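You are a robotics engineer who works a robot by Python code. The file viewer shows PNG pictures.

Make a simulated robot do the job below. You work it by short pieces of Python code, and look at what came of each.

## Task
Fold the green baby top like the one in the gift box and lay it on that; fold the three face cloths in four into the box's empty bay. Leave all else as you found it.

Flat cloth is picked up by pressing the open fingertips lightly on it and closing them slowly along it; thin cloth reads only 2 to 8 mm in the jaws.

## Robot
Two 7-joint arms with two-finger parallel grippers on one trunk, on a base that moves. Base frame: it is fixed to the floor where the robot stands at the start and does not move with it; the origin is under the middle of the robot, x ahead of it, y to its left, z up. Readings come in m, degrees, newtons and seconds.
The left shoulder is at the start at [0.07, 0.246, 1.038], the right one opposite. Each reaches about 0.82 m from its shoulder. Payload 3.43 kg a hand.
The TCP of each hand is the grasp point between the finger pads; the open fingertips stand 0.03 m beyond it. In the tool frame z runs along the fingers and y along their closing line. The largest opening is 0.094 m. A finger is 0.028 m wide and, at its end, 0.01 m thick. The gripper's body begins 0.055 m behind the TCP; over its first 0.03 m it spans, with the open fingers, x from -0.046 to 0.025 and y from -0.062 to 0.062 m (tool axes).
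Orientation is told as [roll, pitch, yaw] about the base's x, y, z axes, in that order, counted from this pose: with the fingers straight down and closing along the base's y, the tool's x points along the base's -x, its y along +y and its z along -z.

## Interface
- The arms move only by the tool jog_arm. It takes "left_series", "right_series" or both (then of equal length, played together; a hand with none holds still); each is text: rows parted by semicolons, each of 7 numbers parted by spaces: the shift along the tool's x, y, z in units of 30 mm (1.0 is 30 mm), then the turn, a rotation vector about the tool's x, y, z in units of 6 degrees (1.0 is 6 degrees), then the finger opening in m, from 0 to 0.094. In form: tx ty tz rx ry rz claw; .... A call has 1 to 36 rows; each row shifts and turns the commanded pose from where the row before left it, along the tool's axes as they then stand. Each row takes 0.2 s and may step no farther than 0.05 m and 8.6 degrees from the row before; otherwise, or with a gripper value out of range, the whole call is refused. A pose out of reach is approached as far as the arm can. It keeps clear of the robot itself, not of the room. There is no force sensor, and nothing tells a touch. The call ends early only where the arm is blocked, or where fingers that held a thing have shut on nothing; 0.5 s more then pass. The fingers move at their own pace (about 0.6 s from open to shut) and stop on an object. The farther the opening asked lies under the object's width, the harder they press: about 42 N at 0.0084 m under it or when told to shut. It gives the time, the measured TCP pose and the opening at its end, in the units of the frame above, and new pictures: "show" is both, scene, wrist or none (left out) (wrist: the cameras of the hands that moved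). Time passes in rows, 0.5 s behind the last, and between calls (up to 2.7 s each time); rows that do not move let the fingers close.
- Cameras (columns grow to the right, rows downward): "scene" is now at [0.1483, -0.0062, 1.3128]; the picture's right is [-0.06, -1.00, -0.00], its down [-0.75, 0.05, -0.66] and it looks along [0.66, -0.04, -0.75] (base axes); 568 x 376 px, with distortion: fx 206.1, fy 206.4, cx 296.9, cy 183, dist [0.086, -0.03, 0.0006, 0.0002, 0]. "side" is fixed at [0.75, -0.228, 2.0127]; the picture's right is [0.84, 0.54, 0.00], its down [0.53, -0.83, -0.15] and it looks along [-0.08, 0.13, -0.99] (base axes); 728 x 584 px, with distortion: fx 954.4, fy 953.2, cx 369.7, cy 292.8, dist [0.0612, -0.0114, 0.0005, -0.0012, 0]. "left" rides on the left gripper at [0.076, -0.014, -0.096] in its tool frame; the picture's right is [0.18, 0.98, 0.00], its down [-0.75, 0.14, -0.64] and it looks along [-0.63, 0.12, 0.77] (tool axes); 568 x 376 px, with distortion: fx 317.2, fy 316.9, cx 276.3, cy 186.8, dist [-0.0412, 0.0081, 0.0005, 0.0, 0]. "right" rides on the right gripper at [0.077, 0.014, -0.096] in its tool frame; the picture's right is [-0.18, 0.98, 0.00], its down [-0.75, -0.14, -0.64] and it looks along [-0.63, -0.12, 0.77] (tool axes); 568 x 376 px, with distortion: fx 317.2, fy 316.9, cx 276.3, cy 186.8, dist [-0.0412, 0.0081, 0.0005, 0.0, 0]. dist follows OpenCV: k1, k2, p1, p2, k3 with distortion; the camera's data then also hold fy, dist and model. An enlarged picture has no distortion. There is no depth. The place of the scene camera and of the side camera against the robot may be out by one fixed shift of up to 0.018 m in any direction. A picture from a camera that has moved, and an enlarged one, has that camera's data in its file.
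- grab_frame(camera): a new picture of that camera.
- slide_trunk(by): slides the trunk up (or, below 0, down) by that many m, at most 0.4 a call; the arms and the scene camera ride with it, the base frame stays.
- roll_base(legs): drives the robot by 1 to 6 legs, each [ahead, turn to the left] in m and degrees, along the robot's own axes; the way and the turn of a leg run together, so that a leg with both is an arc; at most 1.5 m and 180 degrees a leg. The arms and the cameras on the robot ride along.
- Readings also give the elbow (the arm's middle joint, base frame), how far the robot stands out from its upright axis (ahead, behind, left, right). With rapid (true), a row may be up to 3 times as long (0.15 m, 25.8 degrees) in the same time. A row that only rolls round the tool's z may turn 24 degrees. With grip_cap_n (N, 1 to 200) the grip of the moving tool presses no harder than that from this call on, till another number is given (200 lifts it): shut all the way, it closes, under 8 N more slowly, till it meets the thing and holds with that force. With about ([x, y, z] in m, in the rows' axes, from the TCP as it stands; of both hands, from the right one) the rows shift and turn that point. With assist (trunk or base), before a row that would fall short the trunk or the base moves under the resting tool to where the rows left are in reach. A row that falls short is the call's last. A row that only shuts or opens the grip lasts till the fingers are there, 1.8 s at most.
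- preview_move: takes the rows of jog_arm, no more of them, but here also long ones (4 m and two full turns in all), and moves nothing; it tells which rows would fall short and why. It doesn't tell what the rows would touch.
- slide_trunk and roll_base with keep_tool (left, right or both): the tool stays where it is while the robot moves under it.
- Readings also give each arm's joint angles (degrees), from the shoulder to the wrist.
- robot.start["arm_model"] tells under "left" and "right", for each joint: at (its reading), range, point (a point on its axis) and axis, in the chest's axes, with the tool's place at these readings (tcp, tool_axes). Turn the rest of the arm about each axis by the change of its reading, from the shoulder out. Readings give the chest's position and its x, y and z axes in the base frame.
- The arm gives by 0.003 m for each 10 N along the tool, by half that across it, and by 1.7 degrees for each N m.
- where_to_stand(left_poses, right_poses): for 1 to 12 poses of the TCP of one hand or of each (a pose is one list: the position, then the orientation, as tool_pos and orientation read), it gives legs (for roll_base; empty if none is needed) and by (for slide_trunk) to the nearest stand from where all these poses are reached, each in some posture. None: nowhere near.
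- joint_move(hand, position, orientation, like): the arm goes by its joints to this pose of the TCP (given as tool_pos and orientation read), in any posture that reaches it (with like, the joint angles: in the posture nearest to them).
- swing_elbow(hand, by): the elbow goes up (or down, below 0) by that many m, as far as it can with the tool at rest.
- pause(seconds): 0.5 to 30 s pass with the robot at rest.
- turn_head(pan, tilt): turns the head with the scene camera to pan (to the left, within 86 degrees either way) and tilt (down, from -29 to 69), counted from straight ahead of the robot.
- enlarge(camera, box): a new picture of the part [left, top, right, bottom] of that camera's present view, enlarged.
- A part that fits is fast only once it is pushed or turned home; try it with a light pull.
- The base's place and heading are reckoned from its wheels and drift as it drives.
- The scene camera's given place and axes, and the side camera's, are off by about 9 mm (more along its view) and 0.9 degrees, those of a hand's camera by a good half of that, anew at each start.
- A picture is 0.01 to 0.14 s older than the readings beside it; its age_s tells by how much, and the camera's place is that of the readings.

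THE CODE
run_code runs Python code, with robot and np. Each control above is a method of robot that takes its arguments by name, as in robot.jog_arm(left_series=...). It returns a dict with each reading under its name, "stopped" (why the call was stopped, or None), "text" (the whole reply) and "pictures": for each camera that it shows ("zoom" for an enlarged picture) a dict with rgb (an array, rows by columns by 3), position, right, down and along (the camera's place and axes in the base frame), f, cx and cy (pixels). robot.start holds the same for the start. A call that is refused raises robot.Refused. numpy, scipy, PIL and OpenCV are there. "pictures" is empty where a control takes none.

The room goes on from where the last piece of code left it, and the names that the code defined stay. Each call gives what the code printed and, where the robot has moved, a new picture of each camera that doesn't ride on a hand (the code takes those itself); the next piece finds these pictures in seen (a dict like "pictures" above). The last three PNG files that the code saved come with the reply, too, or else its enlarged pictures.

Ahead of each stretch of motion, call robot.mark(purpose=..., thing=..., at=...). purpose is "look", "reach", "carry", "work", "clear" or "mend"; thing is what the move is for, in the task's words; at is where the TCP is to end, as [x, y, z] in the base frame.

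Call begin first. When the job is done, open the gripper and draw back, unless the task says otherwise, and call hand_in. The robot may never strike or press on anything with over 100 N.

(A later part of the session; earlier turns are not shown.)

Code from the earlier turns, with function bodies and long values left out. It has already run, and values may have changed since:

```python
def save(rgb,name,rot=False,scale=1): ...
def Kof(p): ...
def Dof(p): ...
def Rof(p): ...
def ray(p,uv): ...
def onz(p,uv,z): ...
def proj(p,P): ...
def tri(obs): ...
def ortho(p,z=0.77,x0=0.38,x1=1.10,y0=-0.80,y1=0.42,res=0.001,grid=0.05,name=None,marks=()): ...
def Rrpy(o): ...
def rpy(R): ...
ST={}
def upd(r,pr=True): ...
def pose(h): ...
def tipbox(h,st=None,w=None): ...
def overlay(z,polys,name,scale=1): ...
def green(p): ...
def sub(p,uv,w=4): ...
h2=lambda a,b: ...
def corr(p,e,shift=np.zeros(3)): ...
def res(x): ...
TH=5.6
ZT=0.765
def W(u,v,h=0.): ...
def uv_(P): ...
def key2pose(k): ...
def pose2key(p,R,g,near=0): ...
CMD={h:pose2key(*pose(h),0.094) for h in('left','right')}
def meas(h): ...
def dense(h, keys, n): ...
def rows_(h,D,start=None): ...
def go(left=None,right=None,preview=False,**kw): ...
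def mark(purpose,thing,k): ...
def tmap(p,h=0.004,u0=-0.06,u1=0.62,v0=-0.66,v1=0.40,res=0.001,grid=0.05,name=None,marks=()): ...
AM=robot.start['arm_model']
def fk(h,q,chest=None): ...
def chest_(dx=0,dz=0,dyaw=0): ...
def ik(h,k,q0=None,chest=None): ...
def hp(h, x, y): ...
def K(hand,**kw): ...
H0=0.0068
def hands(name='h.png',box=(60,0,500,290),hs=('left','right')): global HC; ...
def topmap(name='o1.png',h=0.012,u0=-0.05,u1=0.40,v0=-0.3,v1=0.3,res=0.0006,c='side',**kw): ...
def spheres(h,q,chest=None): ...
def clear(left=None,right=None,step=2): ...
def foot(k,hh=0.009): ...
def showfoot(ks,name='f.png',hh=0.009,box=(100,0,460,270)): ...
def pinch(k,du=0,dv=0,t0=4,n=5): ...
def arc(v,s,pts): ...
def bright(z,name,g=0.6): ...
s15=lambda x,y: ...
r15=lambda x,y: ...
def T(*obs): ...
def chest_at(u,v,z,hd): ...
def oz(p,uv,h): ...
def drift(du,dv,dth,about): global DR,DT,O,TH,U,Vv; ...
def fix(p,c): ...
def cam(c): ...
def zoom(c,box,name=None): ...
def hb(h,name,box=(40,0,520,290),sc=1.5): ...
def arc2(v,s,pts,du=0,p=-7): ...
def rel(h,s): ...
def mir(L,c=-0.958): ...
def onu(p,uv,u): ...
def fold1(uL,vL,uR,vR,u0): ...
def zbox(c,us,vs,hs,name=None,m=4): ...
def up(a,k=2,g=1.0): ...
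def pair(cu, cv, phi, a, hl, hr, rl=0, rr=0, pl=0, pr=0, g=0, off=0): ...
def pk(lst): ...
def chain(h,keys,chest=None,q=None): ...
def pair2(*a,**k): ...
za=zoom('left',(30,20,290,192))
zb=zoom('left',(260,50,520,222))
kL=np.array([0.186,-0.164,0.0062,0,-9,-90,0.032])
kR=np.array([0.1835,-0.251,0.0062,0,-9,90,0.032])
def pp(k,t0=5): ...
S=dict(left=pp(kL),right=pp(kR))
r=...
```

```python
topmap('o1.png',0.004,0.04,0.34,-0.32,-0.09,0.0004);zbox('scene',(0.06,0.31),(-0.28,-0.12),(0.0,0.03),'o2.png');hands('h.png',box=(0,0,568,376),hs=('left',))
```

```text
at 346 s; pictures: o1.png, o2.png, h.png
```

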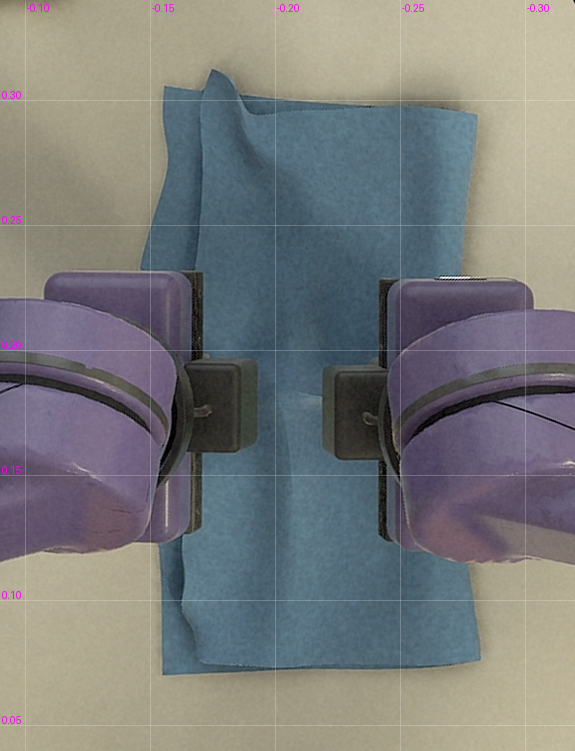

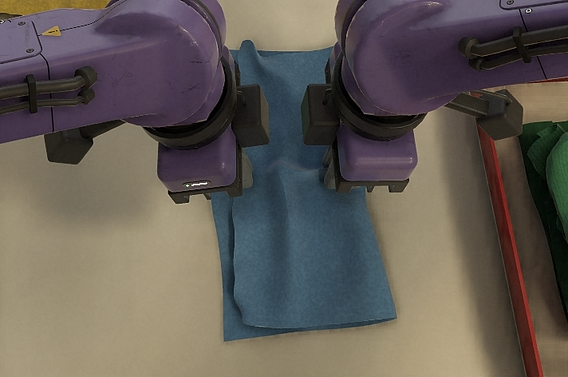

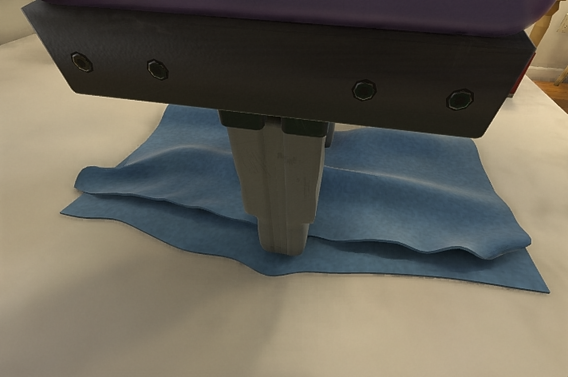

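```python
kL=np.array([0.187,-0.173,0.0050,0,-2,-90,0.036])
a=kL.copy();a[2]=0.024;a[1]=-0.168;a[4]=-5;a[6]=0.02
b=kL.copy();b[2]=0.02
S=dict(left=[(2,a),(4,b)]+pinch(kL,0,0,7,7),right=[(4,K('right',h=0.013,dv=-0.003,p=-18))])
r=go(**S,preview=True);clear(**S)
if 'every row' in r['text']:
    mark('mend','blue face cloth',kL);r=go(**S)
    hands('h.png',box=(130,0,430,200))
```

```text
left max step [0.01 2.26]
right max step [0.003 2.946]
every row is in reach
clearance [-0.011, -0.013, -0.011, -0.009, -0.009, -0.009, -0.009, -0.009, -0.009]
t 356.2 stopped None
  left at [  0.1867  -0.1731   0.0066  -0.2     -2.2    -90.35     0.0075] err [-0.0003 -0.0001  0.0016 -0.2    -0.2    -0.35  ] q [61.6, 24.3, 85.0, 94.7, -91.0, -88.5, 10.5] el [0.522, 0.121, 1.084]
  right at [  0.1826  -0.2539   0.0123   0.1    -17.7     89.75     0.0038] err [-0.0009  0.0001 -0.0007  0.1     0.3    -0.25  ] q [76.4, 36.4, 66.9, 103.5, -88.8, -54.0, -5.5] el [0.594, -0.611, 1.147]
at 356 s; pictures: scene, side, h.png
```

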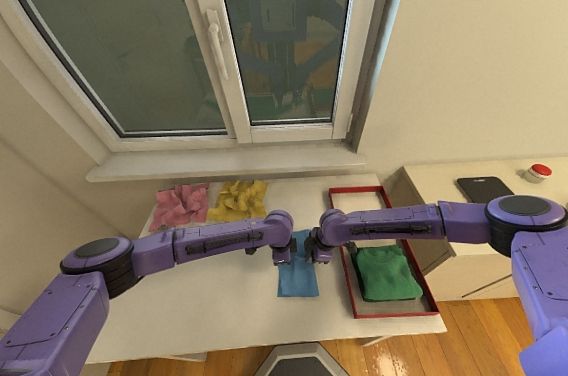

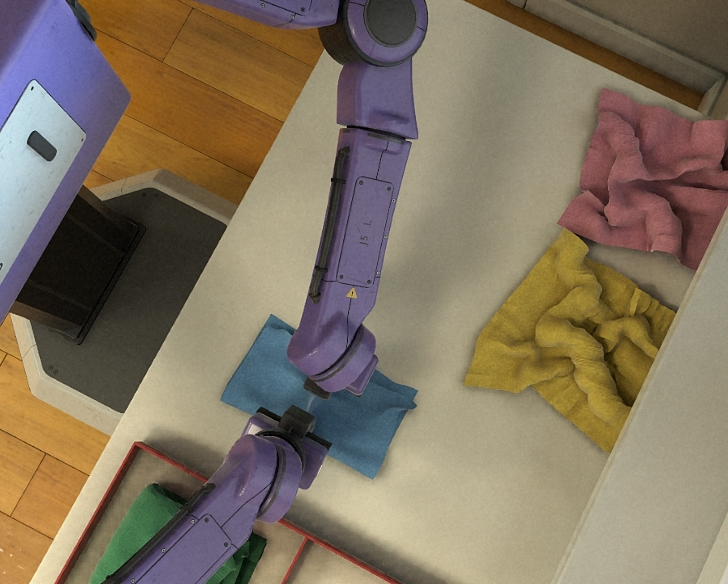

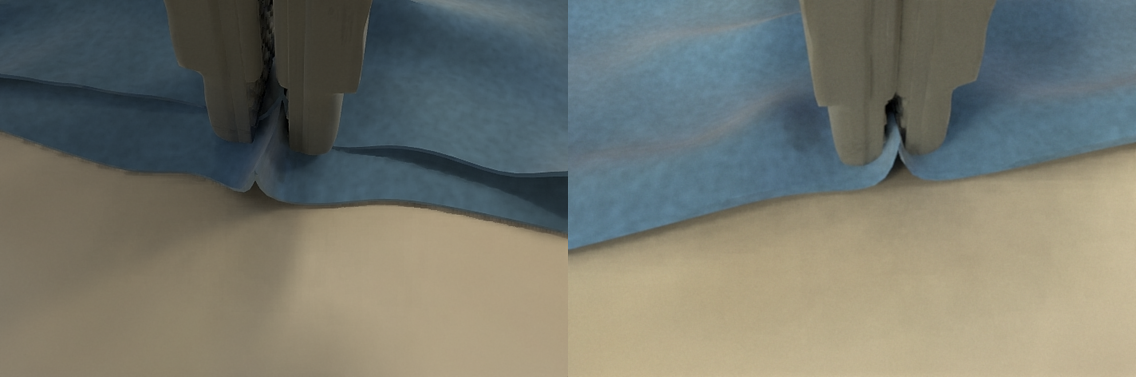

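```python
print(meas('left'),meas('right'))
print(np.array(AM['left']['range']).T)
for dz,dy in[(0,0),(-0.08,0),(0,-10),(0,-15),(-0.05,-15),(0,-20)]:
    ch=chest_(0,dz,dy);print('dz',dz,'yaw',dy)
    for h,ks in(('left',[[0.30,-0.3,0.2,5,-14,-90,0],[0.43,-0.442,0.16,10,-16,-90,0],[0.40,-0.442,0.10,14,-16,-90,0],[0.31,-0.442,0.025,20,-14,-90,0]]),('right',[[0.30,-0.38,0.2,-5,-8,90,0],[0.43,-0.523,0.16,-10,-6,90,0],[0.31,-0.523,0.025,-20,-8,90,0]])):
        q=None;o=[]
        for k in ks:
            q,e=ik(h,np.array(k,float),q,ch);o.append((int(q[3]),round(float(e),1)))
        print('  ',h,o,np.round(q))
```

```text
[  0.1867  -0.1731   0.0066  -0.2     -2.2    -90.35     0.0075] [  0.1826  -0.2539   0.0123   0.1    -17.7     89.75     0.0038]
[[ -66.  -23. -147.    2. -164. -164. -172.]
 [ 170.  147.  147.  144.  164.  164.  172.]]
dz 0 yaw 0
   left [(74, 0.0), (26, 75.7), (29, 58.4), (38, 24.8)] [  60.  -22.   90.   39. -115.  -63.    0.]
   right [(99, 0.0), (60, 0.0), (94, 0.0)] [ 73.  63.  74.  94. -97. -46. -37.]
dz -0.08 yaw 0
   left [(74, 0.0), (27, 70.9), (31, 48.0), (43, 8.9)] [  70.  -22.   90.   44. -104.  -72.    5.]
   right [(99, 0.0), (62, 0.0), (102, 0.0)] [ 84.  69.  74. 103. -89. -57. -35.]
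dz 0 yaw -10
   left [(88, 0.0), (12, 32.8), (15, 14.3), (45, 0.0)] [  69.  -13.   76.   46. -102.  -61.   11.]
   right [(87, 0.0), (35, 0.0), (83, 0.0)] [ 72.  47.  78.  84. -92. -50. -42.]
dz 0 yaw -15
   left [(94, 0.0), (10, 13.8), (26, 0.0), (56, 0.0)] [  70.   -3.   76.   56. -104.  -63.   19.]
   right [(80, 0.0), (10, 5.8), (77, 0.0)] [ 71.  38.  81.  77. -90. -53. -45.]
dz -0.05 yaw -15
   left [(94, 0.0), (10, 9.7), (36, 0.0), (63, 0.0)] [ 77.  -0.  77.  64. -99. -68.  22.]
   right [(81, 0.0), (11, 2.3), (83, 0.0)] [ 77.  42.  80.  84. -86. -58. -42.]
dz 0 yaw -20
   left [(100, 0.0), (27, 0.0), (44, 0.0), (64, 0.0)] [  67.    6.   83.   65. -110.  -68.   23.]
   right [(73, 0.0), (10, 24.7), (3, 72.0)] [ 67.  -6.  78.   3. -49. -65. -89.]
at 356 s; pictures: none, as the robot has not moved
```

```python
zbox('scene',(0.0,0.55),(-0.9,-0.33),(0.0,0.15),'o2.png');zb=zbox('scene',(0.24,0.47),(-0.6,-0.35),(0.0,0.05),'o1.png');
```

```text
Traceback (most recent call last):
  File "code124", line 1, in <module>
    zbox('scene',(0.0,0.55),(-0.9,-0.33),(0.0,0.15),'o2.png');zb=zbox('scene',(0.24,0.47),(-0.6,-0.35),(0.0,0.05),'o1.png');
    ~~~~^^^^^^^^^^^^^^^^^^^^^^^^^^^^^^^^^^^^^^^^^^^^^^^^^^^^^
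  File "code109", line 4, in zbox
    return zoom(c,[uv[:,0].min()-m,uv[:,1].min()-m,uv[:,0].max()+m,uv[:,1].max()+m],name)
  File "code65", line 18, in zoom
    z=fix(robot.enlarge(camera=c,box=[int(b) for b in box])['pictures']['zoom'],c)
          ~~~~~~~~~~~~~^^^^^^^^^^^^^^^^^^^^^^^^^^^^^^^^^^^^
Refused: 598 is not a number from 0 to 568
at 356 s; pictures: none, as the robot has not moved
```

```python
def zbox(c,us,vs,hs,name=None,m=4):
    p=cam(c);P=np.array([W(u,v,h) for u in us for v in vs for h in hs]);uv=proj(p,P);Hh,Ww=p['rgb'].shape[:2]
    return zoom(c,[max(0,uv[:,0].min()-m),max(0,uv[:,1].min()-m),min(Ww,uv[:,0].max()+m),min(Hh,uv[:,1].max()+m)],name)
zs=zoom('side',(0,100,400,470),'o1.png')
zb=zbox('scene',(0.1,0.55),(-0.9,-0.33),(0.0,0.1),'o2.png')
p=cam('side')
for z in(0.2,0.3,0.4):print(z,oz(p,(146,226),z-ZT),oz(p,(78,343),z-ZT),oz(p,(160,170),z-ZT),oz(p,(238,205),z-ZT))
```

```text
0.2 [-0.2928 -0.0756] [-0.2966 -0.3299] [-0.3222  0.0333] [-0.1563  0.041 ]
0.3 [-0.2622 -0.0837] [-0.2657 -0.3238] [-0.2899  0.0192] [-0.1332  0.0265]
0.4 [-0.2315 -0.0917] [-0.2349 -0.3177] [-0.2576  0.0051] [-0.1102  0.012 ]
at 356 s; pictures: o1.png, o2.png
```

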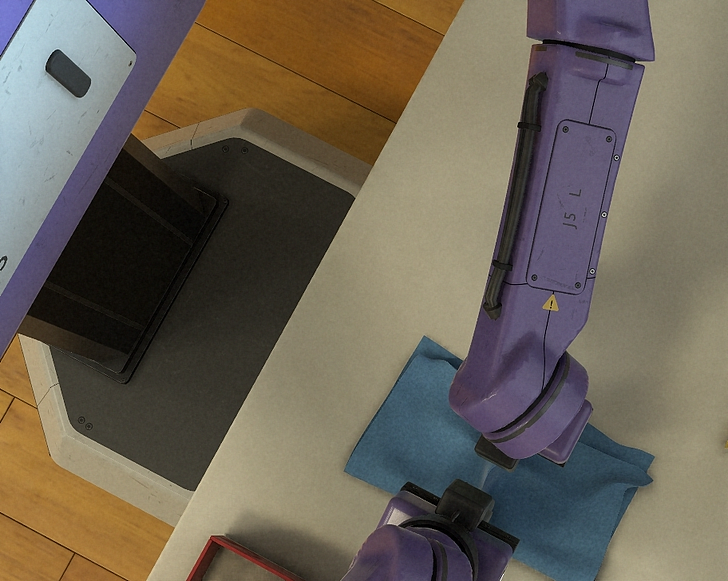

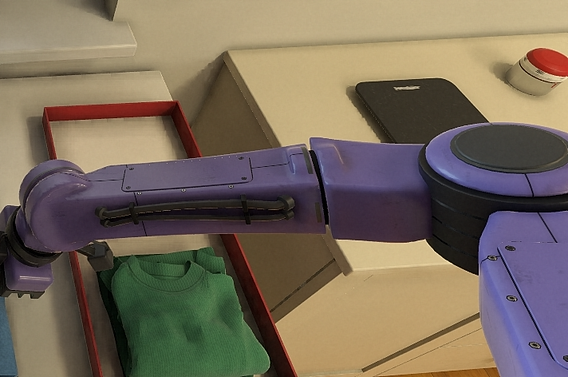

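```python
for dx,dy in[(0.07,-12),(0.09,-12),(0.07,-15)]:
    ch=chest_at(-0.2345+dx,-0.20-dx*np.sin(np.radians(-dy/2)),1.2163,dy);print('dx',dx,'yaw',dy)
    for h,ks in(('left',[[0.30,-0.3,0.2,5,-14,-90,0],[0.435,-0.436,0.16,8,-16,-90,0],[0.40,-0.436,0.10,14,-16,-90,0],[0.31,-0.436,0.025,20,-16,-90,0]]),('right',[[0.30,-0.38,0.2,-5,-8,90,0],[0.435,-0.517,0.16,-8,-5,90,0],[0.31,-0.517,0.025,-20,-5,90,0]])):
        q=None;o=[]
        for k in ks:
            q,e=ik(h,np.array(k,float),q,ch);o.append((int(q[1]),int(q[3]),round(float(e),1)))
        print('  ',h,o,np.round(q))
S=dict(left=[(5,[0.186,-0.176,0.06,0,-6,-90,0]),(13,[0.20,-0.20,0.20,0,-15,-90,0])],right=[(5,[0.184,-0.257,0.061,0,-15,90,0]),(13,[0.199,-0.281,0.198,0,-6,90,0])])
r=go(**S,preview=True);clear(**S)
if 'every row' in r['text']:
    mark('work','blue face cloth',S['left'][-1][1]);r=go(**S)
    hands('h.png',box=(0,0,568,376));zbox('scene',(0.1,0.31),(-0.34,-0.14),(0.0,0.22),'o2.png')
```

```text
dx 0.07 yaw -12
   left [(30, 106, 0.0), (-6, 42, 0.0), (-1, 57, 0.0), (0, 73, 0.0)] [  64.    1.   81.   73. -116.  -71.   31.]
   right [(36, 103, 0.0), (29, 63, 0.0), (52, 100, 0.0)] [  73.   52.   75.  100. -106.  -54.  -26.]
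dx 0.09 yaw -12
   left [(31, 110, 0.0), (-2, 51, 0.0), (1, 63, 0.0), (1, 77, 0.0)] [  64.    2.   81.   77. -117.  -74.   35.]
   right [(38, 108, 0.0), (33, 71, 0.0), (55, 104, 0.0)] [  73.   55.   73.  105. -109.  -54.  -23.]
dx 0.07 yaw -15
   left [(35, 110, 0.0), (0, 50, 0.0), (4, 63, 0.0), (5, 77, 0.0)] [  64.    6.   83.   77. -117.  -73.   33.]
   right [(31, 100, 0.0), (23, 58, 0.0), (47, 97, 0.0)] [  72.   48.   76.   97. -104.  -55.  -28.]
left max step [0.023 1.435]
right max step [0.023 1.456]
every row is in reach
clearance [-0.01, -0.011, -0.011, -0.011, -0.011, -0.011, -0.011]
t 359.4 stopped None
  left at [  0.1998  -0.1993   0.1997  -0.3    -15.2    -90.35     0.0075] err [-0.0002  0.0007 -0.0003 -0.3    -0.2    -0.35  ] q [76.3, 32.0, 97.8, 109.1, -68.1, -95.1, 14.2] el [0.532, 0.158, 1.159]
  right at [ 0.1985 -0.2797  0.1974 -0.1    -5.7    89.85    0.0038] err [-0.0005  0.0013 -0.0006 -0.1     0.3    -0.15  ] q [102.8, 38.5, 70.8, 114.1, -59.6, -83.4, 6.9] el [0.596, -0.619, 1.261]
at 360 s; pictures: scene, side, h.png, o2.png
```

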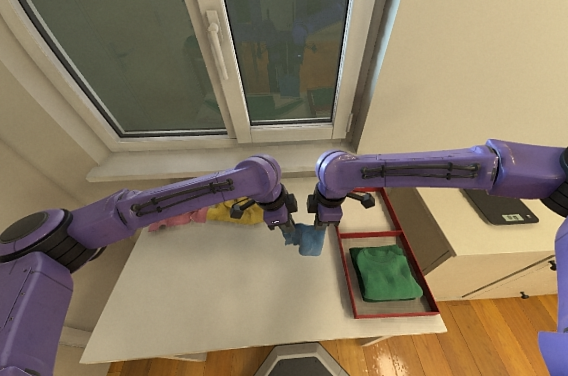

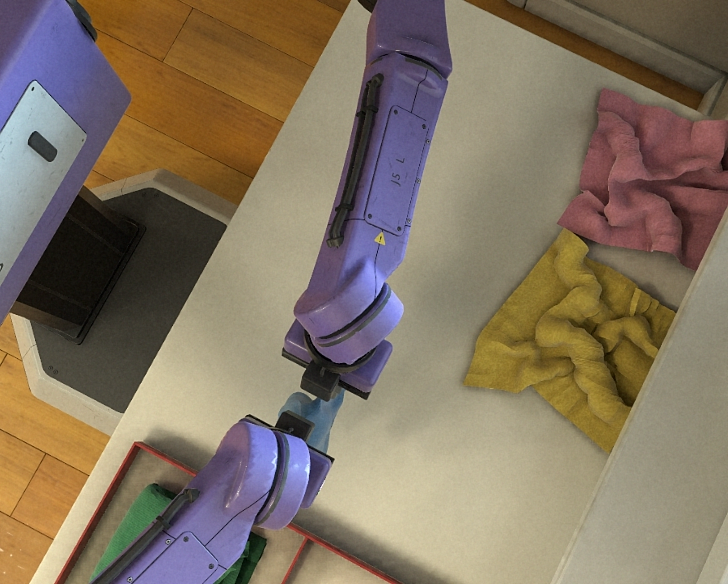

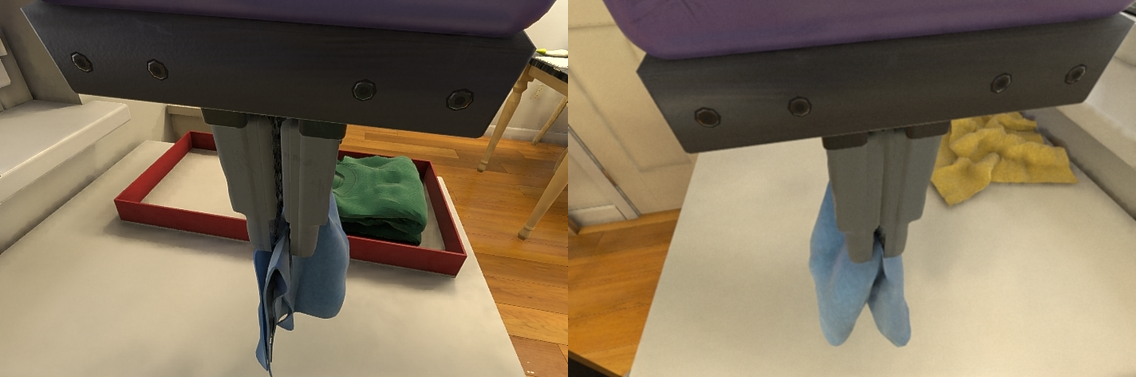

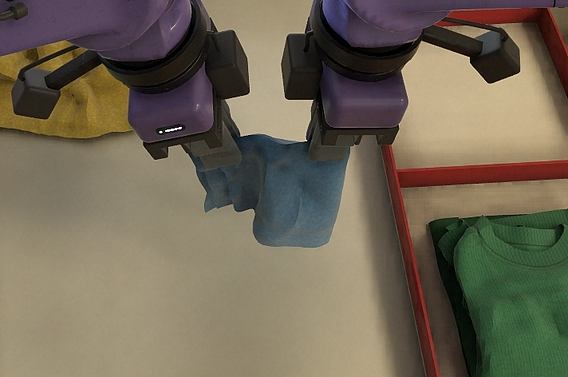

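```python
robot.mark(purpose='carry',thing='blue face cloth',at=[round(float(a),3) for a in key2pose([0.43,-0.43,0.17,8,-4,-90,0])[0]])
r=robot.roll_base(legs=[[0.09,-15]]);upd(r)
for h in CMD:
    m=meas(h);m[6]=0;CMD[h]=m;print(h,np.round(m,4))
ps=cam('scene');zb=zbox('scene',(0.0,0.47),(-0.62,-0.34),(0.0,0.05))
tmap(zb,h=0.05,u0=-0.03,u1=0.5,v0=-0.7,v1=-0.3,res=0.0007,name='o1.png')
```

```text
t 361.7 stopped None
  left [0.7675, -0.3139, 0.993] [-0.3, -15.2, -99.6] w 0.0074 q [76.3, 32.1, 97.7, 109.1, -68.1, -95.0, 14.1] el [0.72, 0.067, 1.159]
  right [0.75, -0.4046, 0.9921] [0.0, -5.7, 80.6] w 0.0038 q [102.9, 38.7, 70.7, 114.3, -59.5, -83.4, 6.7] el [0.576, -0.701, 1.261]
  base [0.3373, -0.249, -9.6] chest [0.3387, -0.2507, 1.2166]
left [   0.2759   -0.3259    0.199    -0.3     -15.2    -105.55      0.    ]
right [ 0.2522 -0.4039  0.1972 -0.     -5.7    74.65    0.    ]
at 362 s; pictures: scene, side, o1.png
```

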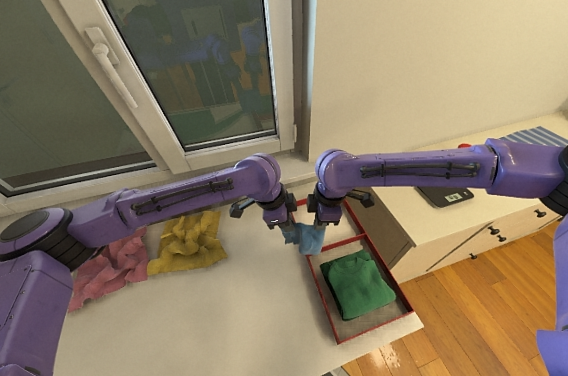

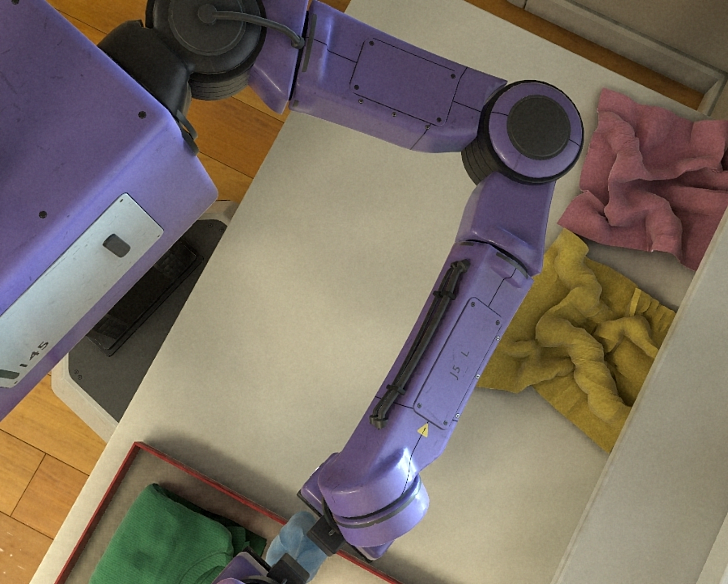

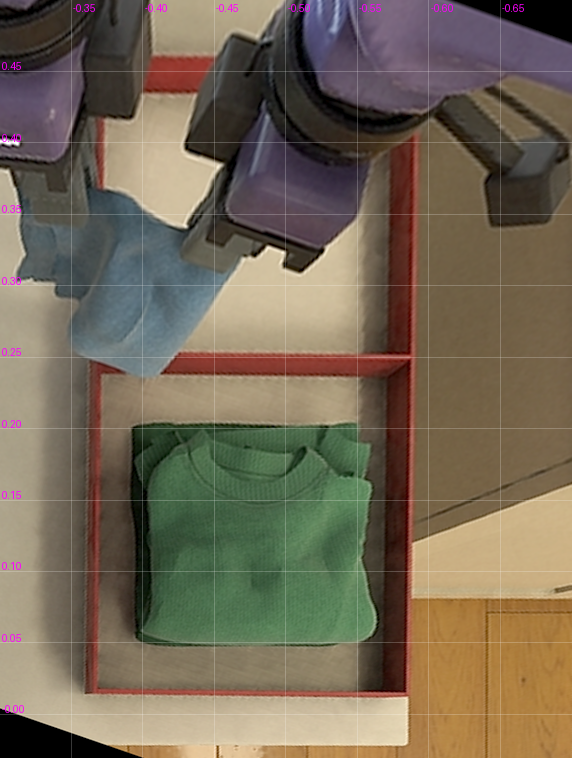

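```python
drift(0.001,0.003,0,(0.25,-0.47))
print(CMD)
S=pk([(6,pair(0.345,-0.43,8,0.0418,0.205,0.205,4,-4,-9,-8)),(13,pair(0.425,-0.474,0,0.043,0.178,0.177,8,-8,-4.5,-10))])
r=go(**S,preview=True);clear(**S)
if 'every row' in r['text']:
    mark('carry','blue face cloth',S['left'][-1][1]);r=go(**S)
    hands('h.png',box=(0,0,568,376));zbox('scene',(0.25,0.47),(-0.6,-0.36),(0.0,0.22),'o2.png')
```

```text
{'left': array([   0.2749,   -0.3289,    0.199 ,   -0.3   ,  -15.2   , -105.55  ,
          0.    ]), 'right': array([ 0.2512, -0.4069,  0.1972, -0.    , -5.7   , 74.65  ,  0.    ])}
left max step [0.02  2.296]
right max step [0.022 1.675]
every row is in reach
clearance [-0.012, -0.015, -0.017, -0.018, -0.019, -0.02, -0.02]
t 365.4 stopped None
  left at [  0.4241  -0.4303   0.1787   7.9     -4.6    -90.25     0.0074] err [-0.0009  0.0007  0.0007 -0.1    -0.1    -0.25  ] q [81.9, -1.6, 93.2, 53.6, -75.0, -97.1, 10.8] el [0.723, -0.103, 1.178]
  right at [ 0.4242 -0.5169  0.1776 -8.     -9.9    89.85    0.0038] err [-0.0008  0.0001  0.0006  0.      0.1    -0.15  ] q [90.3, 30.9, 79.2, 70.3, -56.7, -81.6, -43.9] el [0.605, -0.67, 1.213]
at 366 s; pictures: scene, side, h.png, o2.png
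```

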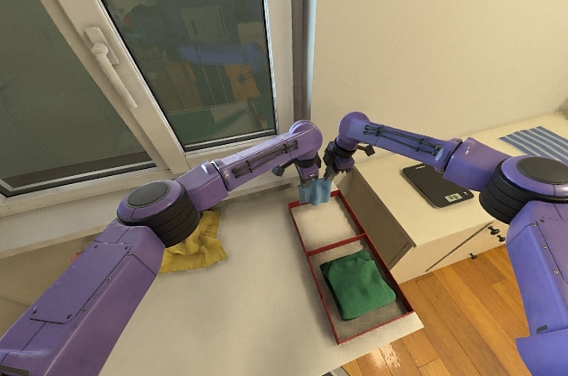

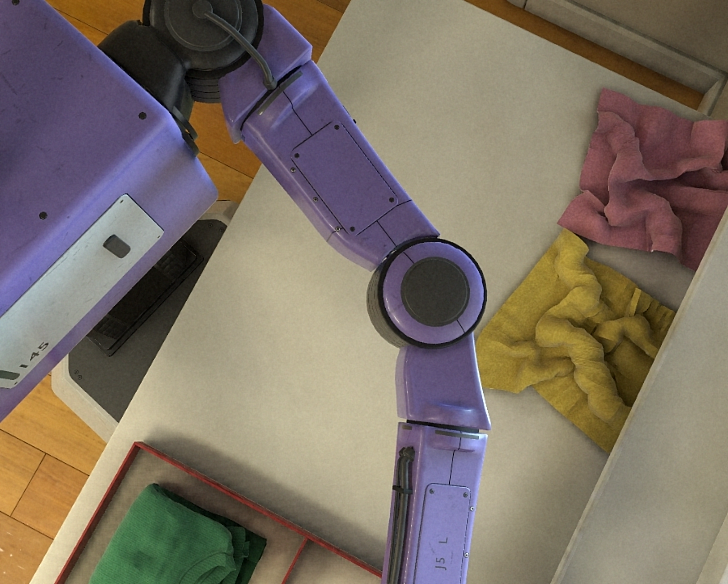

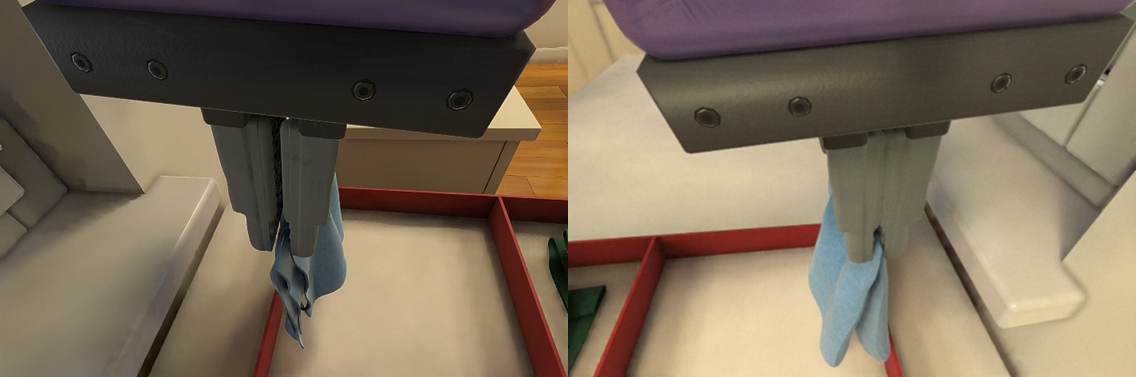

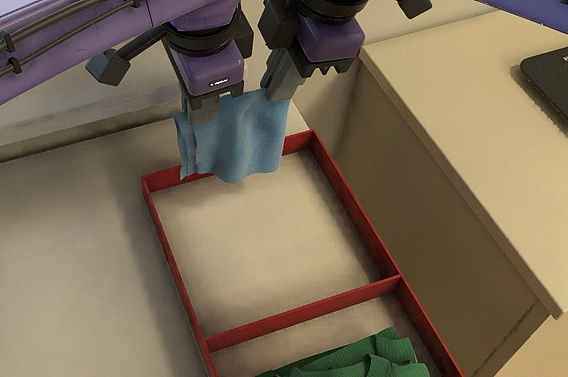

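```python
zs=zbox('scene',(0.25,0.47),(-0.6,-0.36),(0.0,0.22))
print('left corner',T((HC['left'],hp('left',302,347)),(zs,(181,179))))
print('right near corner',T((HC['right'],hp('right',836,365)),(zs,(278,170))))
print('dresser',T((HC['left'],hp('left',540,128)),(zs,(563,303))))
for hh in(0.05,0.06,0.07):print(hh,oz(HC['right'],hp('right',836,365),hh),oz(HC['right'],hp('right',878,360),hh),oz(HC['left'],hp('left',302,347),hh),oz(zs,(232,182),hh))
print('rim',oz(HC['right'],hp('right',655,237),0.05),oz(HC['left'],hp('left',498,197),0.05),oz(HC['left'],hp('left',252,375),0.05),oz(HC['right'],hp('right',905,375),0.05))
print('floor',T((HC['left'],hp('left',487,217)),(zs,(391,279))))
```

```text
left corner (array([ 0.4229, -0.411 ,  0.075 ]), [0.0001, 0.0001])
right near corner (array([ 0.4104, -0.5258,  0.0556]), [0.0, 0.0])
dresser (array([ 0.1686, -0.733 ,  0.0385]), [0.003, 0.003])
0.05 [ 0.411  -0.5237] [ 0.4418 -0.5256] [ 0.4268 -0.4188] [ 0.416  -0.4709]
0.06 [ 0.41   -0.5275] [ 0.4394 -0.5293] [ 0.4252 -0.4157] [ 0.4096 -0.4677]
0.07 [ 0.409  -0.5313] [ 0.4371 -0.533 ] [ 0.4237 -0.4126] [ 0.4033 -0.4645]
rim [ 0.2574 -0.3812] [ 0.2548 -0.5876] [ 0.4593 -0.3948] [ 0.4583 -0.5387]
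floor (array([ 0.2572, -0.59  ,  0.0208]), [0.0033, 0.0033])
at 366 s; pictures: 618_zoom.png
```

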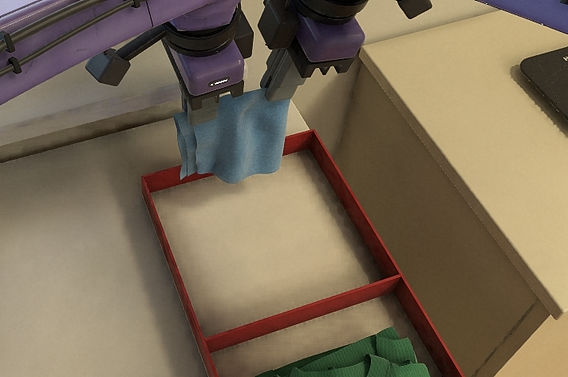

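```python
def lay2(vc,a,pl,pr,u0,u1,hf,Ll,Lr,off=0.003):
    d=u0-u1
    return pk([(4,pair(u0,vc,0,a,hf+Ll+0.008,hf+Lr+0.004,8,-8,pl,pr)),(7,pair(u0-0.24*d,vc,0,a,hf+Ll*0.95,hf+Lr*0.92,10,-10,pl,pr)),(10,pair(u0-0.52*d,vc,0,a,hf+Ll*0.77,hf+Lr*0.75,12,-12,pl,pr)),(13,pair(u0-0.79*d,vc,0,a,hf+Ll*0.5,hf+Lr*0.48,14,-14,pl,pr,0,off)),(17,pair(u1,vc,0,a,hf+0.02,hf+0.02,15,-15,pl,pr,0,off))])
S=lay2(-0.48,0.043,-4.5,-10,0.431,0.309,0.006,0.11,0.118)
r=go(**S,preview=True)
if 'every row' in r['text']:
    mark('carry','blue face cloth',S['left'][-1][1]);r=go(**S)
    hands('h.png',box=(60,0,500,290));zbox('scene',(0.25,0.47),(-0.6,-0.36),(0.0,0.06),'o2.png')
```

```text
left max step [0.017 0.815]
right max step [0.017 0.815]
every row is in reach
t 370.3 stopped None
  left at [  0.3096  -0.4366   0.0266  15.      -4.7    -89.85     0.0073] err [-0.0009  0.0004  0.0006 -0.     -0.2     0.15  ] q [69.3, -1.5, 77.8, 70.9, -99.1, -82.6, 32.2] el [0.706, -0.099, 1.11]
  right at [  0.3069  -0.5225   0.0261 -14.9     -9.9     90.15     0.0038] err [-0.0006  0.0005  0.0001  0.1     0.1     0.15  ] q [77.1, 49.0, 70.6, 97.5, -92.0, -52.2, -35.9] el [0.533, -0.735, 1.161]
at 370 s; pictures: scene, side, h.png, o2.png
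```

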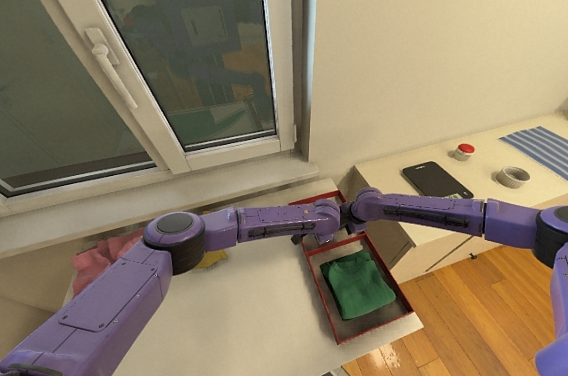

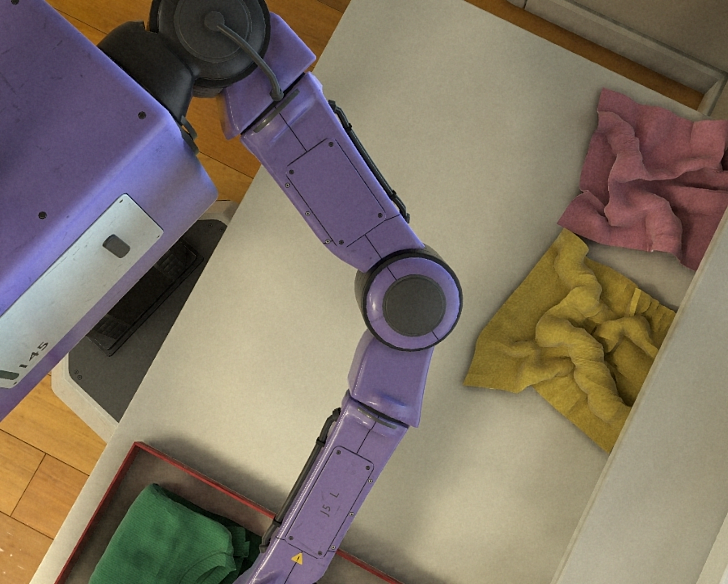

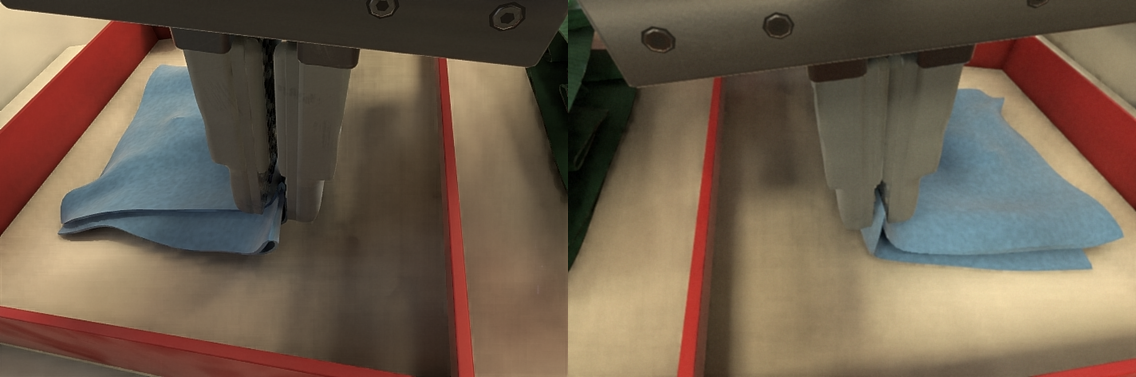

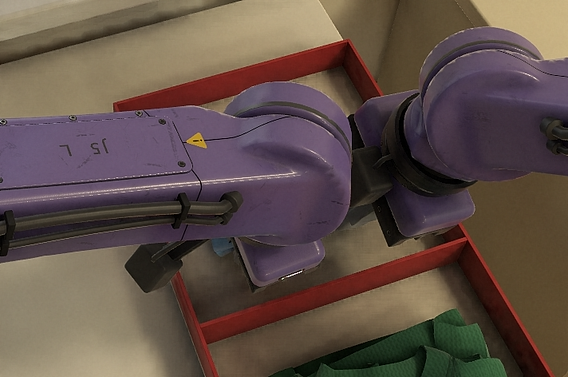

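```python
vc=-0.48
S=pk([(3,pair(0.300,vc,0,0.043,0.019,0.018,18,-18,-4.5,-10,0,0.001)),(6,pair(0.300,vc,0,0.043,0.0195,0.0185,18,-18,-4.5,-10,0.016,0.001)),(9,pair(0.290,vc,0,0.043,0.04,0.04,15,-15,-4.5,-10,0.016)),(13,pair(0.28,-0.45,0,0.055,0.11,0.11,6,-6,-4,-7,0.02))])
S['left']+=[(24,[0.30,-0.10,0.14,0,0,-105,0.028])];S['right']+=[(24,[0.25,-0.31,0.14,0,0,75,0.028])]
r=go(**S,preview=True);clear(**S)
if 'every row' in r['text']:
    mark('clear','blue face cloth',S['left'][-1][1]);r=go(**S)
    zb=zbox('scene',(0.25,0.47),(-0.6,-0.36),(0.0,0.06),'o2.png');topmap('o1.png',0.008,0.25,0.6,-0.2,0.38,0.0005)
```

```text
left max step [0.035 2.708]
right max step [0.025 2.825]
every row is in reach
clearance [-0.021, -0.021, -0.021, -0.02, -0.018, -0.009, 0.004, 0.021, 0.04, 0.059, 0.074, 0.082]
t 375.5 stopped None
  left at [   0.2991   -0.0993    0.1402    0.       -0.1    -104.85      0.0285] err [-0.0009  0.0007  0.0002 -0.     -0.1     0.15  ] q [78.4, 66.5, 85.7, 125.8, -73.2, -96.7, 0.5] el [0.627, 0.209, 1.186]
  right at [ 0.2495 -0.3097  0.1405  0.      0.2    74.95    0.0283] err [-0.0005  0.0003  0.0005  0.      0.2    -0.05  ] q [96.1, 16.3, 69.5, 104.0, -64.6, -83.7, 20.1] el [0.6381, -0.605, 1.237]
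at 376 s; pictures: scene, side, o2.png, o1.png
```

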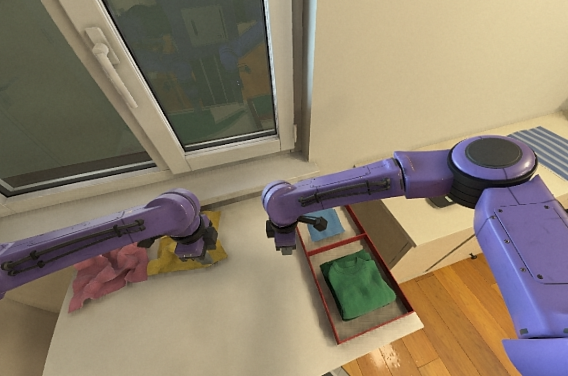

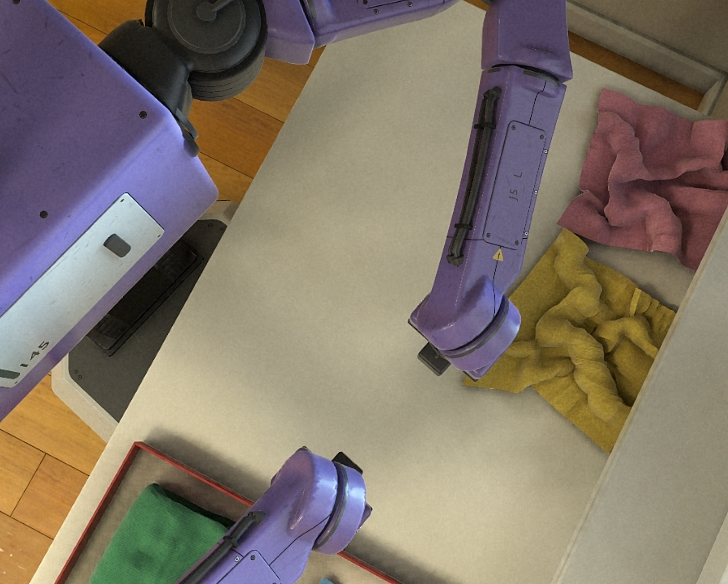

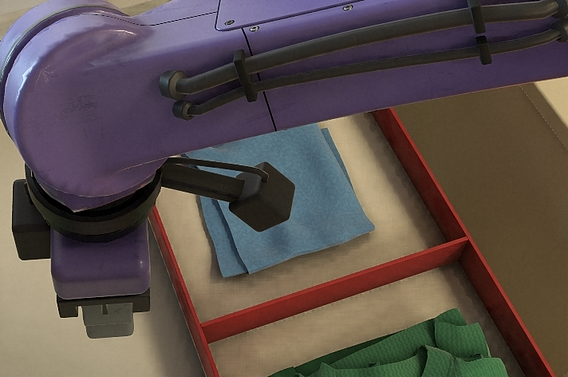

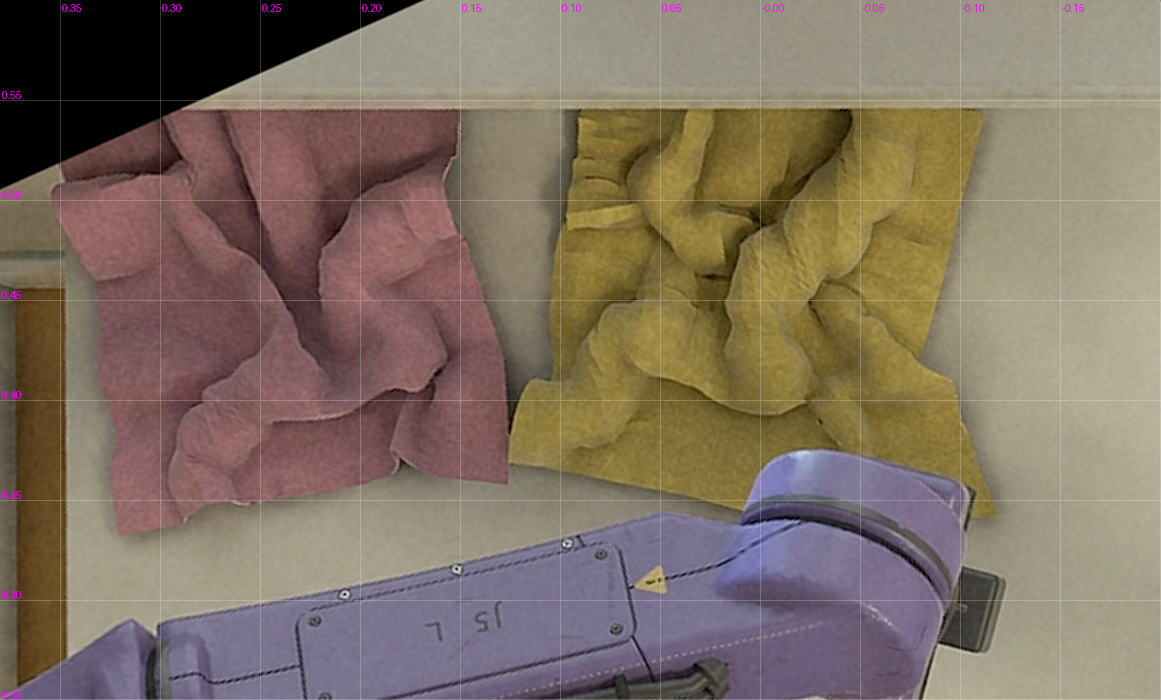

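```python
def base_uv():
    c=np.array(ST['chest position']);a=np.array(ST['chest axes'])[0];return uv_(c)[:2],np.degrees(np.arctan2(a[1],a[0]))-TH
B,hd=base_uv();print(B,hd,ST['chest position'])
def fr(x,y,hd,B=None):
    B=base_uv()[0] if B is None else B;f=np.radians(hd);return B+x*np.array([np.cos(f),np.sin(f)])+y*np.array([-np.sin(f),np.cos(f)])
for hd in(-15.6,-5,5,12,20,28,35):
    ch=chest_at(B[0],B[1],1.2165,hd);o=[]
    for h,k in(('left',[0.39,0.10,0.005,0,0,-96,0]),('right',[0.366,-0.098,0.005,0,0,84,0]),('left',[0.36,0.30,0.005,0,0,-85,0]),('right',[0.385,0.145,0.005,0,0,90,0]),('right',[0.385,0.145,0.005,0,-10,90,0])):
        q,e=ik(h,np.array(k,float),[63,25,85,95,-90,-88,5] if h=='left' else [80,20,65,95,-85,-70,5],ch);o.append((h[0],int(q[1]),int(q[3]),round(float(e),1)))
    print(hd,o)
```

```text
[-0.1435 -0.2125] -15.499926044317414 [0.3378, -0.2492, 1.2168]
-15.6 [('l', 76, 94, 0.0), ('r', -21, 44, 60.6), ('l', 88, 77, 0.0), ('r', -21, 57, 241.3), ('r', -21, 55, 216.4)]
-5 [('l', 58, 84, 0.0), ('r', -21, 32, 13.5), ('l', 72, 70, 0.0), ('r', -21, 48, 192.6), ('r', -21, 46, 167.1)]
5 [('l', 40, 72, 0.0), ('r', -7, 48, 0.0), ('l', 54, 59, 0.0), ('r', -21, 38, 146.0), ('r', -21, 36, 120.3)]
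12 [('l', 27, 61, 0.0), ('r', 4, 62, 0.0), ('l', 39, 47, 0.0), ('r', -21, 30, 114.2), ('r', -21, 28, 88.6)]
20 [('l', 11, 44, 0.0), ('r', 17, 74, 0.0), ('l', 16, 21, 0.0), ('r', -21, 21, 80.0), ('r', -21, 18, 55.0)]
28 [('l', -14, 10, 5.0), ('r', 29, 84, 0.0), ('l', 3, 10, 25.4), ('r', -21, 10, 49.7), ('r', -19, 10, 25.3)]
35 [('l', -20, 10, 29.9), ('r', 40, 93, 0.0), ('l', -3, 10, 50.5), ('r', -15, 10, 24.7), ('r', -12, 13, 0.1)]
at 376 s; pictures: none, as the robot has not moved
```

```python
def resync():
    for h in CMD:
        m=meas(h);m[6]=CMD[h][6];CMD[h]=m;print(h,np.round(m,4))
mark('reach','yellow face cloth',np.array([0.39,0.10,0.05,0,0,-96,0]))
r=robot.roll_base(legs=[[0,23.5]]);upd(r);resync();print(base_uv())
zy=zbox('scene',(0.3,0.58),(-0.14,0.15),(0.0,0.03),'o2.png')
zs=topmap('o1.png',0.004,0.30,0.56,-0.16,0.16,0.0004)
tmap(zy,h=0.004,u0=0.30,u1=0.56,v0=-0.16,v1=0.16,res=0.0004,name='o3.png');
```

```text
t 377.6 stopped None
  left [0.6662, 0.0686, 0.9354] [0.0, 0.0, -75.3] w 0.0285 q [78.5, 66.5, 85.6, 125.8, -73.2, -96.8, 0.6] el [0.419, 0.287, 1.186]
  right [0.7271, -0.1388, 0.9354] [0.0, 0.1, 104.6] w 0.0283 q [96.2, 16.3, 69.5, 104.0, -64.6, -83.5, 19.9] el [0.755, -0.454, 1.237]
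  base [0.3401, -0.2517, 14.1] chest [0.3375, -0.2487, 1.2168]
left [  0.2161   0.0696   0.1404   0.       0.     -81.25     0.028 ]
right [ 0.2552 -0.1431  0.1404  0.      0.1    98.65    0.028 ]
(array([-0.1437, -0.212 ]), np.float64(8.161285192995448))
at 378 s; pictures: scene, side, o2.png, o1.png, o3.png
```

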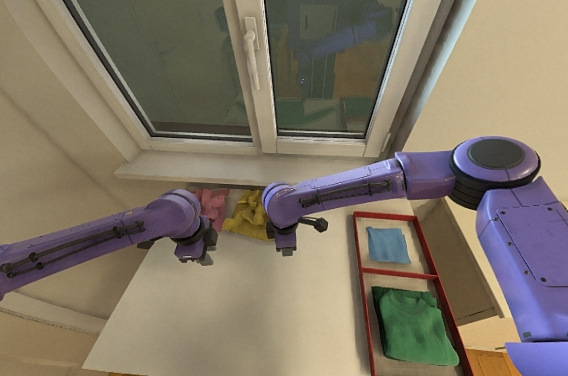

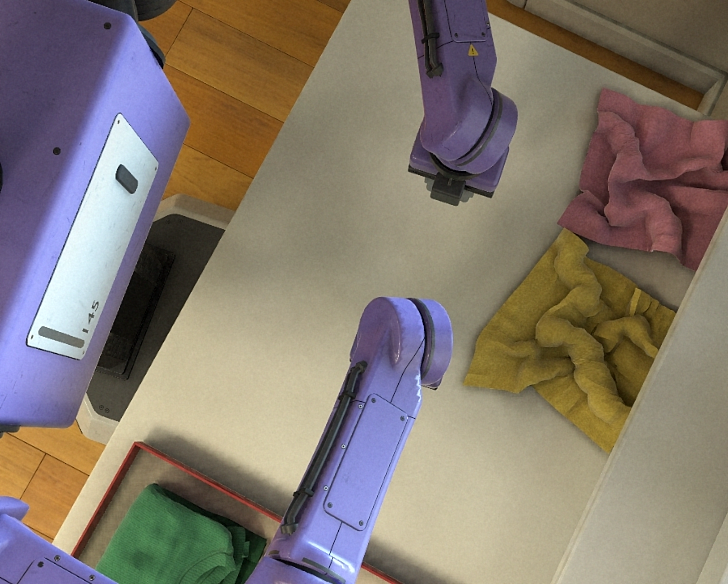

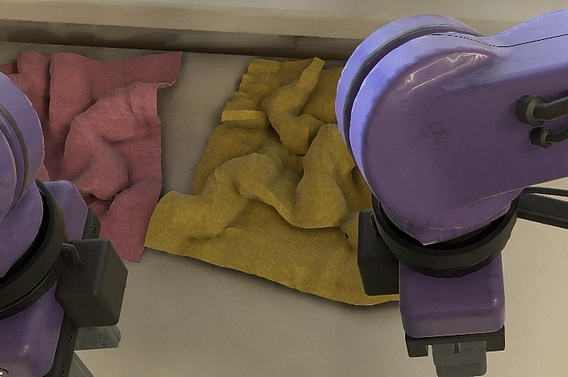

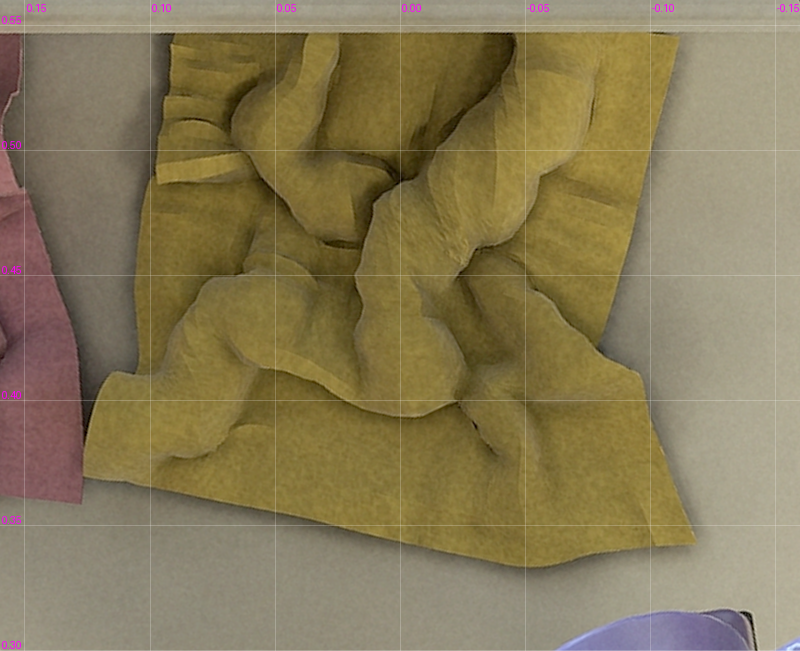

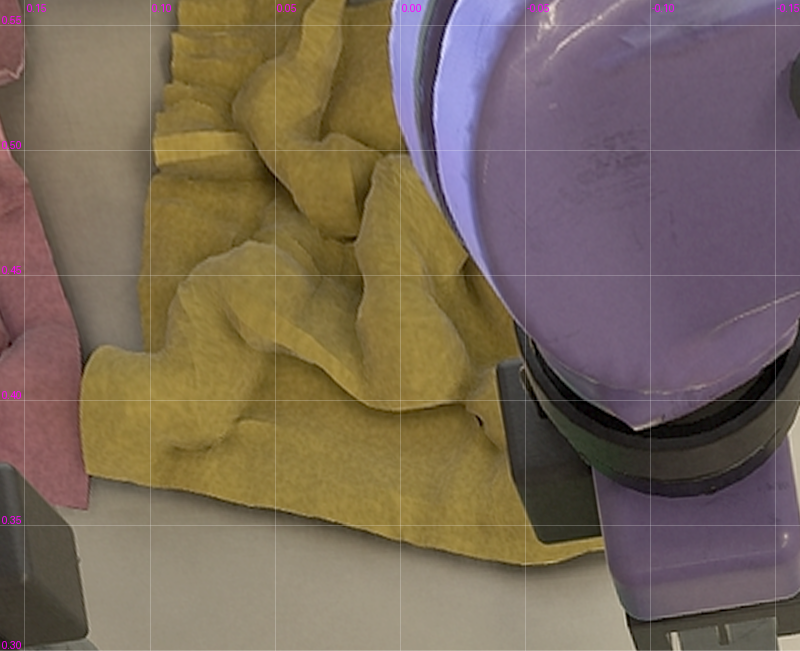

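```python
kL=np.array([0.392,0.103,0.0042,0,0,-94,0.027]);kR=np.array([0.365,-0.093,0.0042,0,0,93,0.027])
a=kL.copy();a[2]=0.05;b=kR.copy();b[2]=0.045
S=dict(left=[(6,[0.33,0.092,0.11,0,0,-89,0.027]),(12,a)],right=[(6,[0.325,-0.112,0.105,0,0,95,0.027]),(12,b)])
r=go(**S,preview=True)
if 'every row' in r['text']:
    mark('reach','yellow face cloth',kL);r=go(**S)
    showfoot({'left':kL,'right':kR},hh=0.004,box=(140,0,420,185))
```

```text
left max step [0.025 1.586]
right max step [0.017 0.751]
every row is in reach
t 380.5 stopped None
  left at [  0.3923   0.103    0.0499   0.      -0.2    -93.85     0.0285] err [ 0.0003 -0.     -0.0001  0.     -0.2     0.15  ] q [70.9, 38.5, 88.9, 73.3, -75.3, -87.1, -40.1] el [0.532, 0.215, 1.136]
  right at [ 0.3655 -0.0933  0.0452  0.1     0.2    93.25    0.0283] err [ 0.0005 -0.0003  0.0002  0.1     0.2     0.25  ] q [80.0, -0.6, 70.0, 60.5, -66.2, -80.5, 0.6] el [0.733, -0.372, 1.156]
at 381 s; pictures: scene, side, f.png
```

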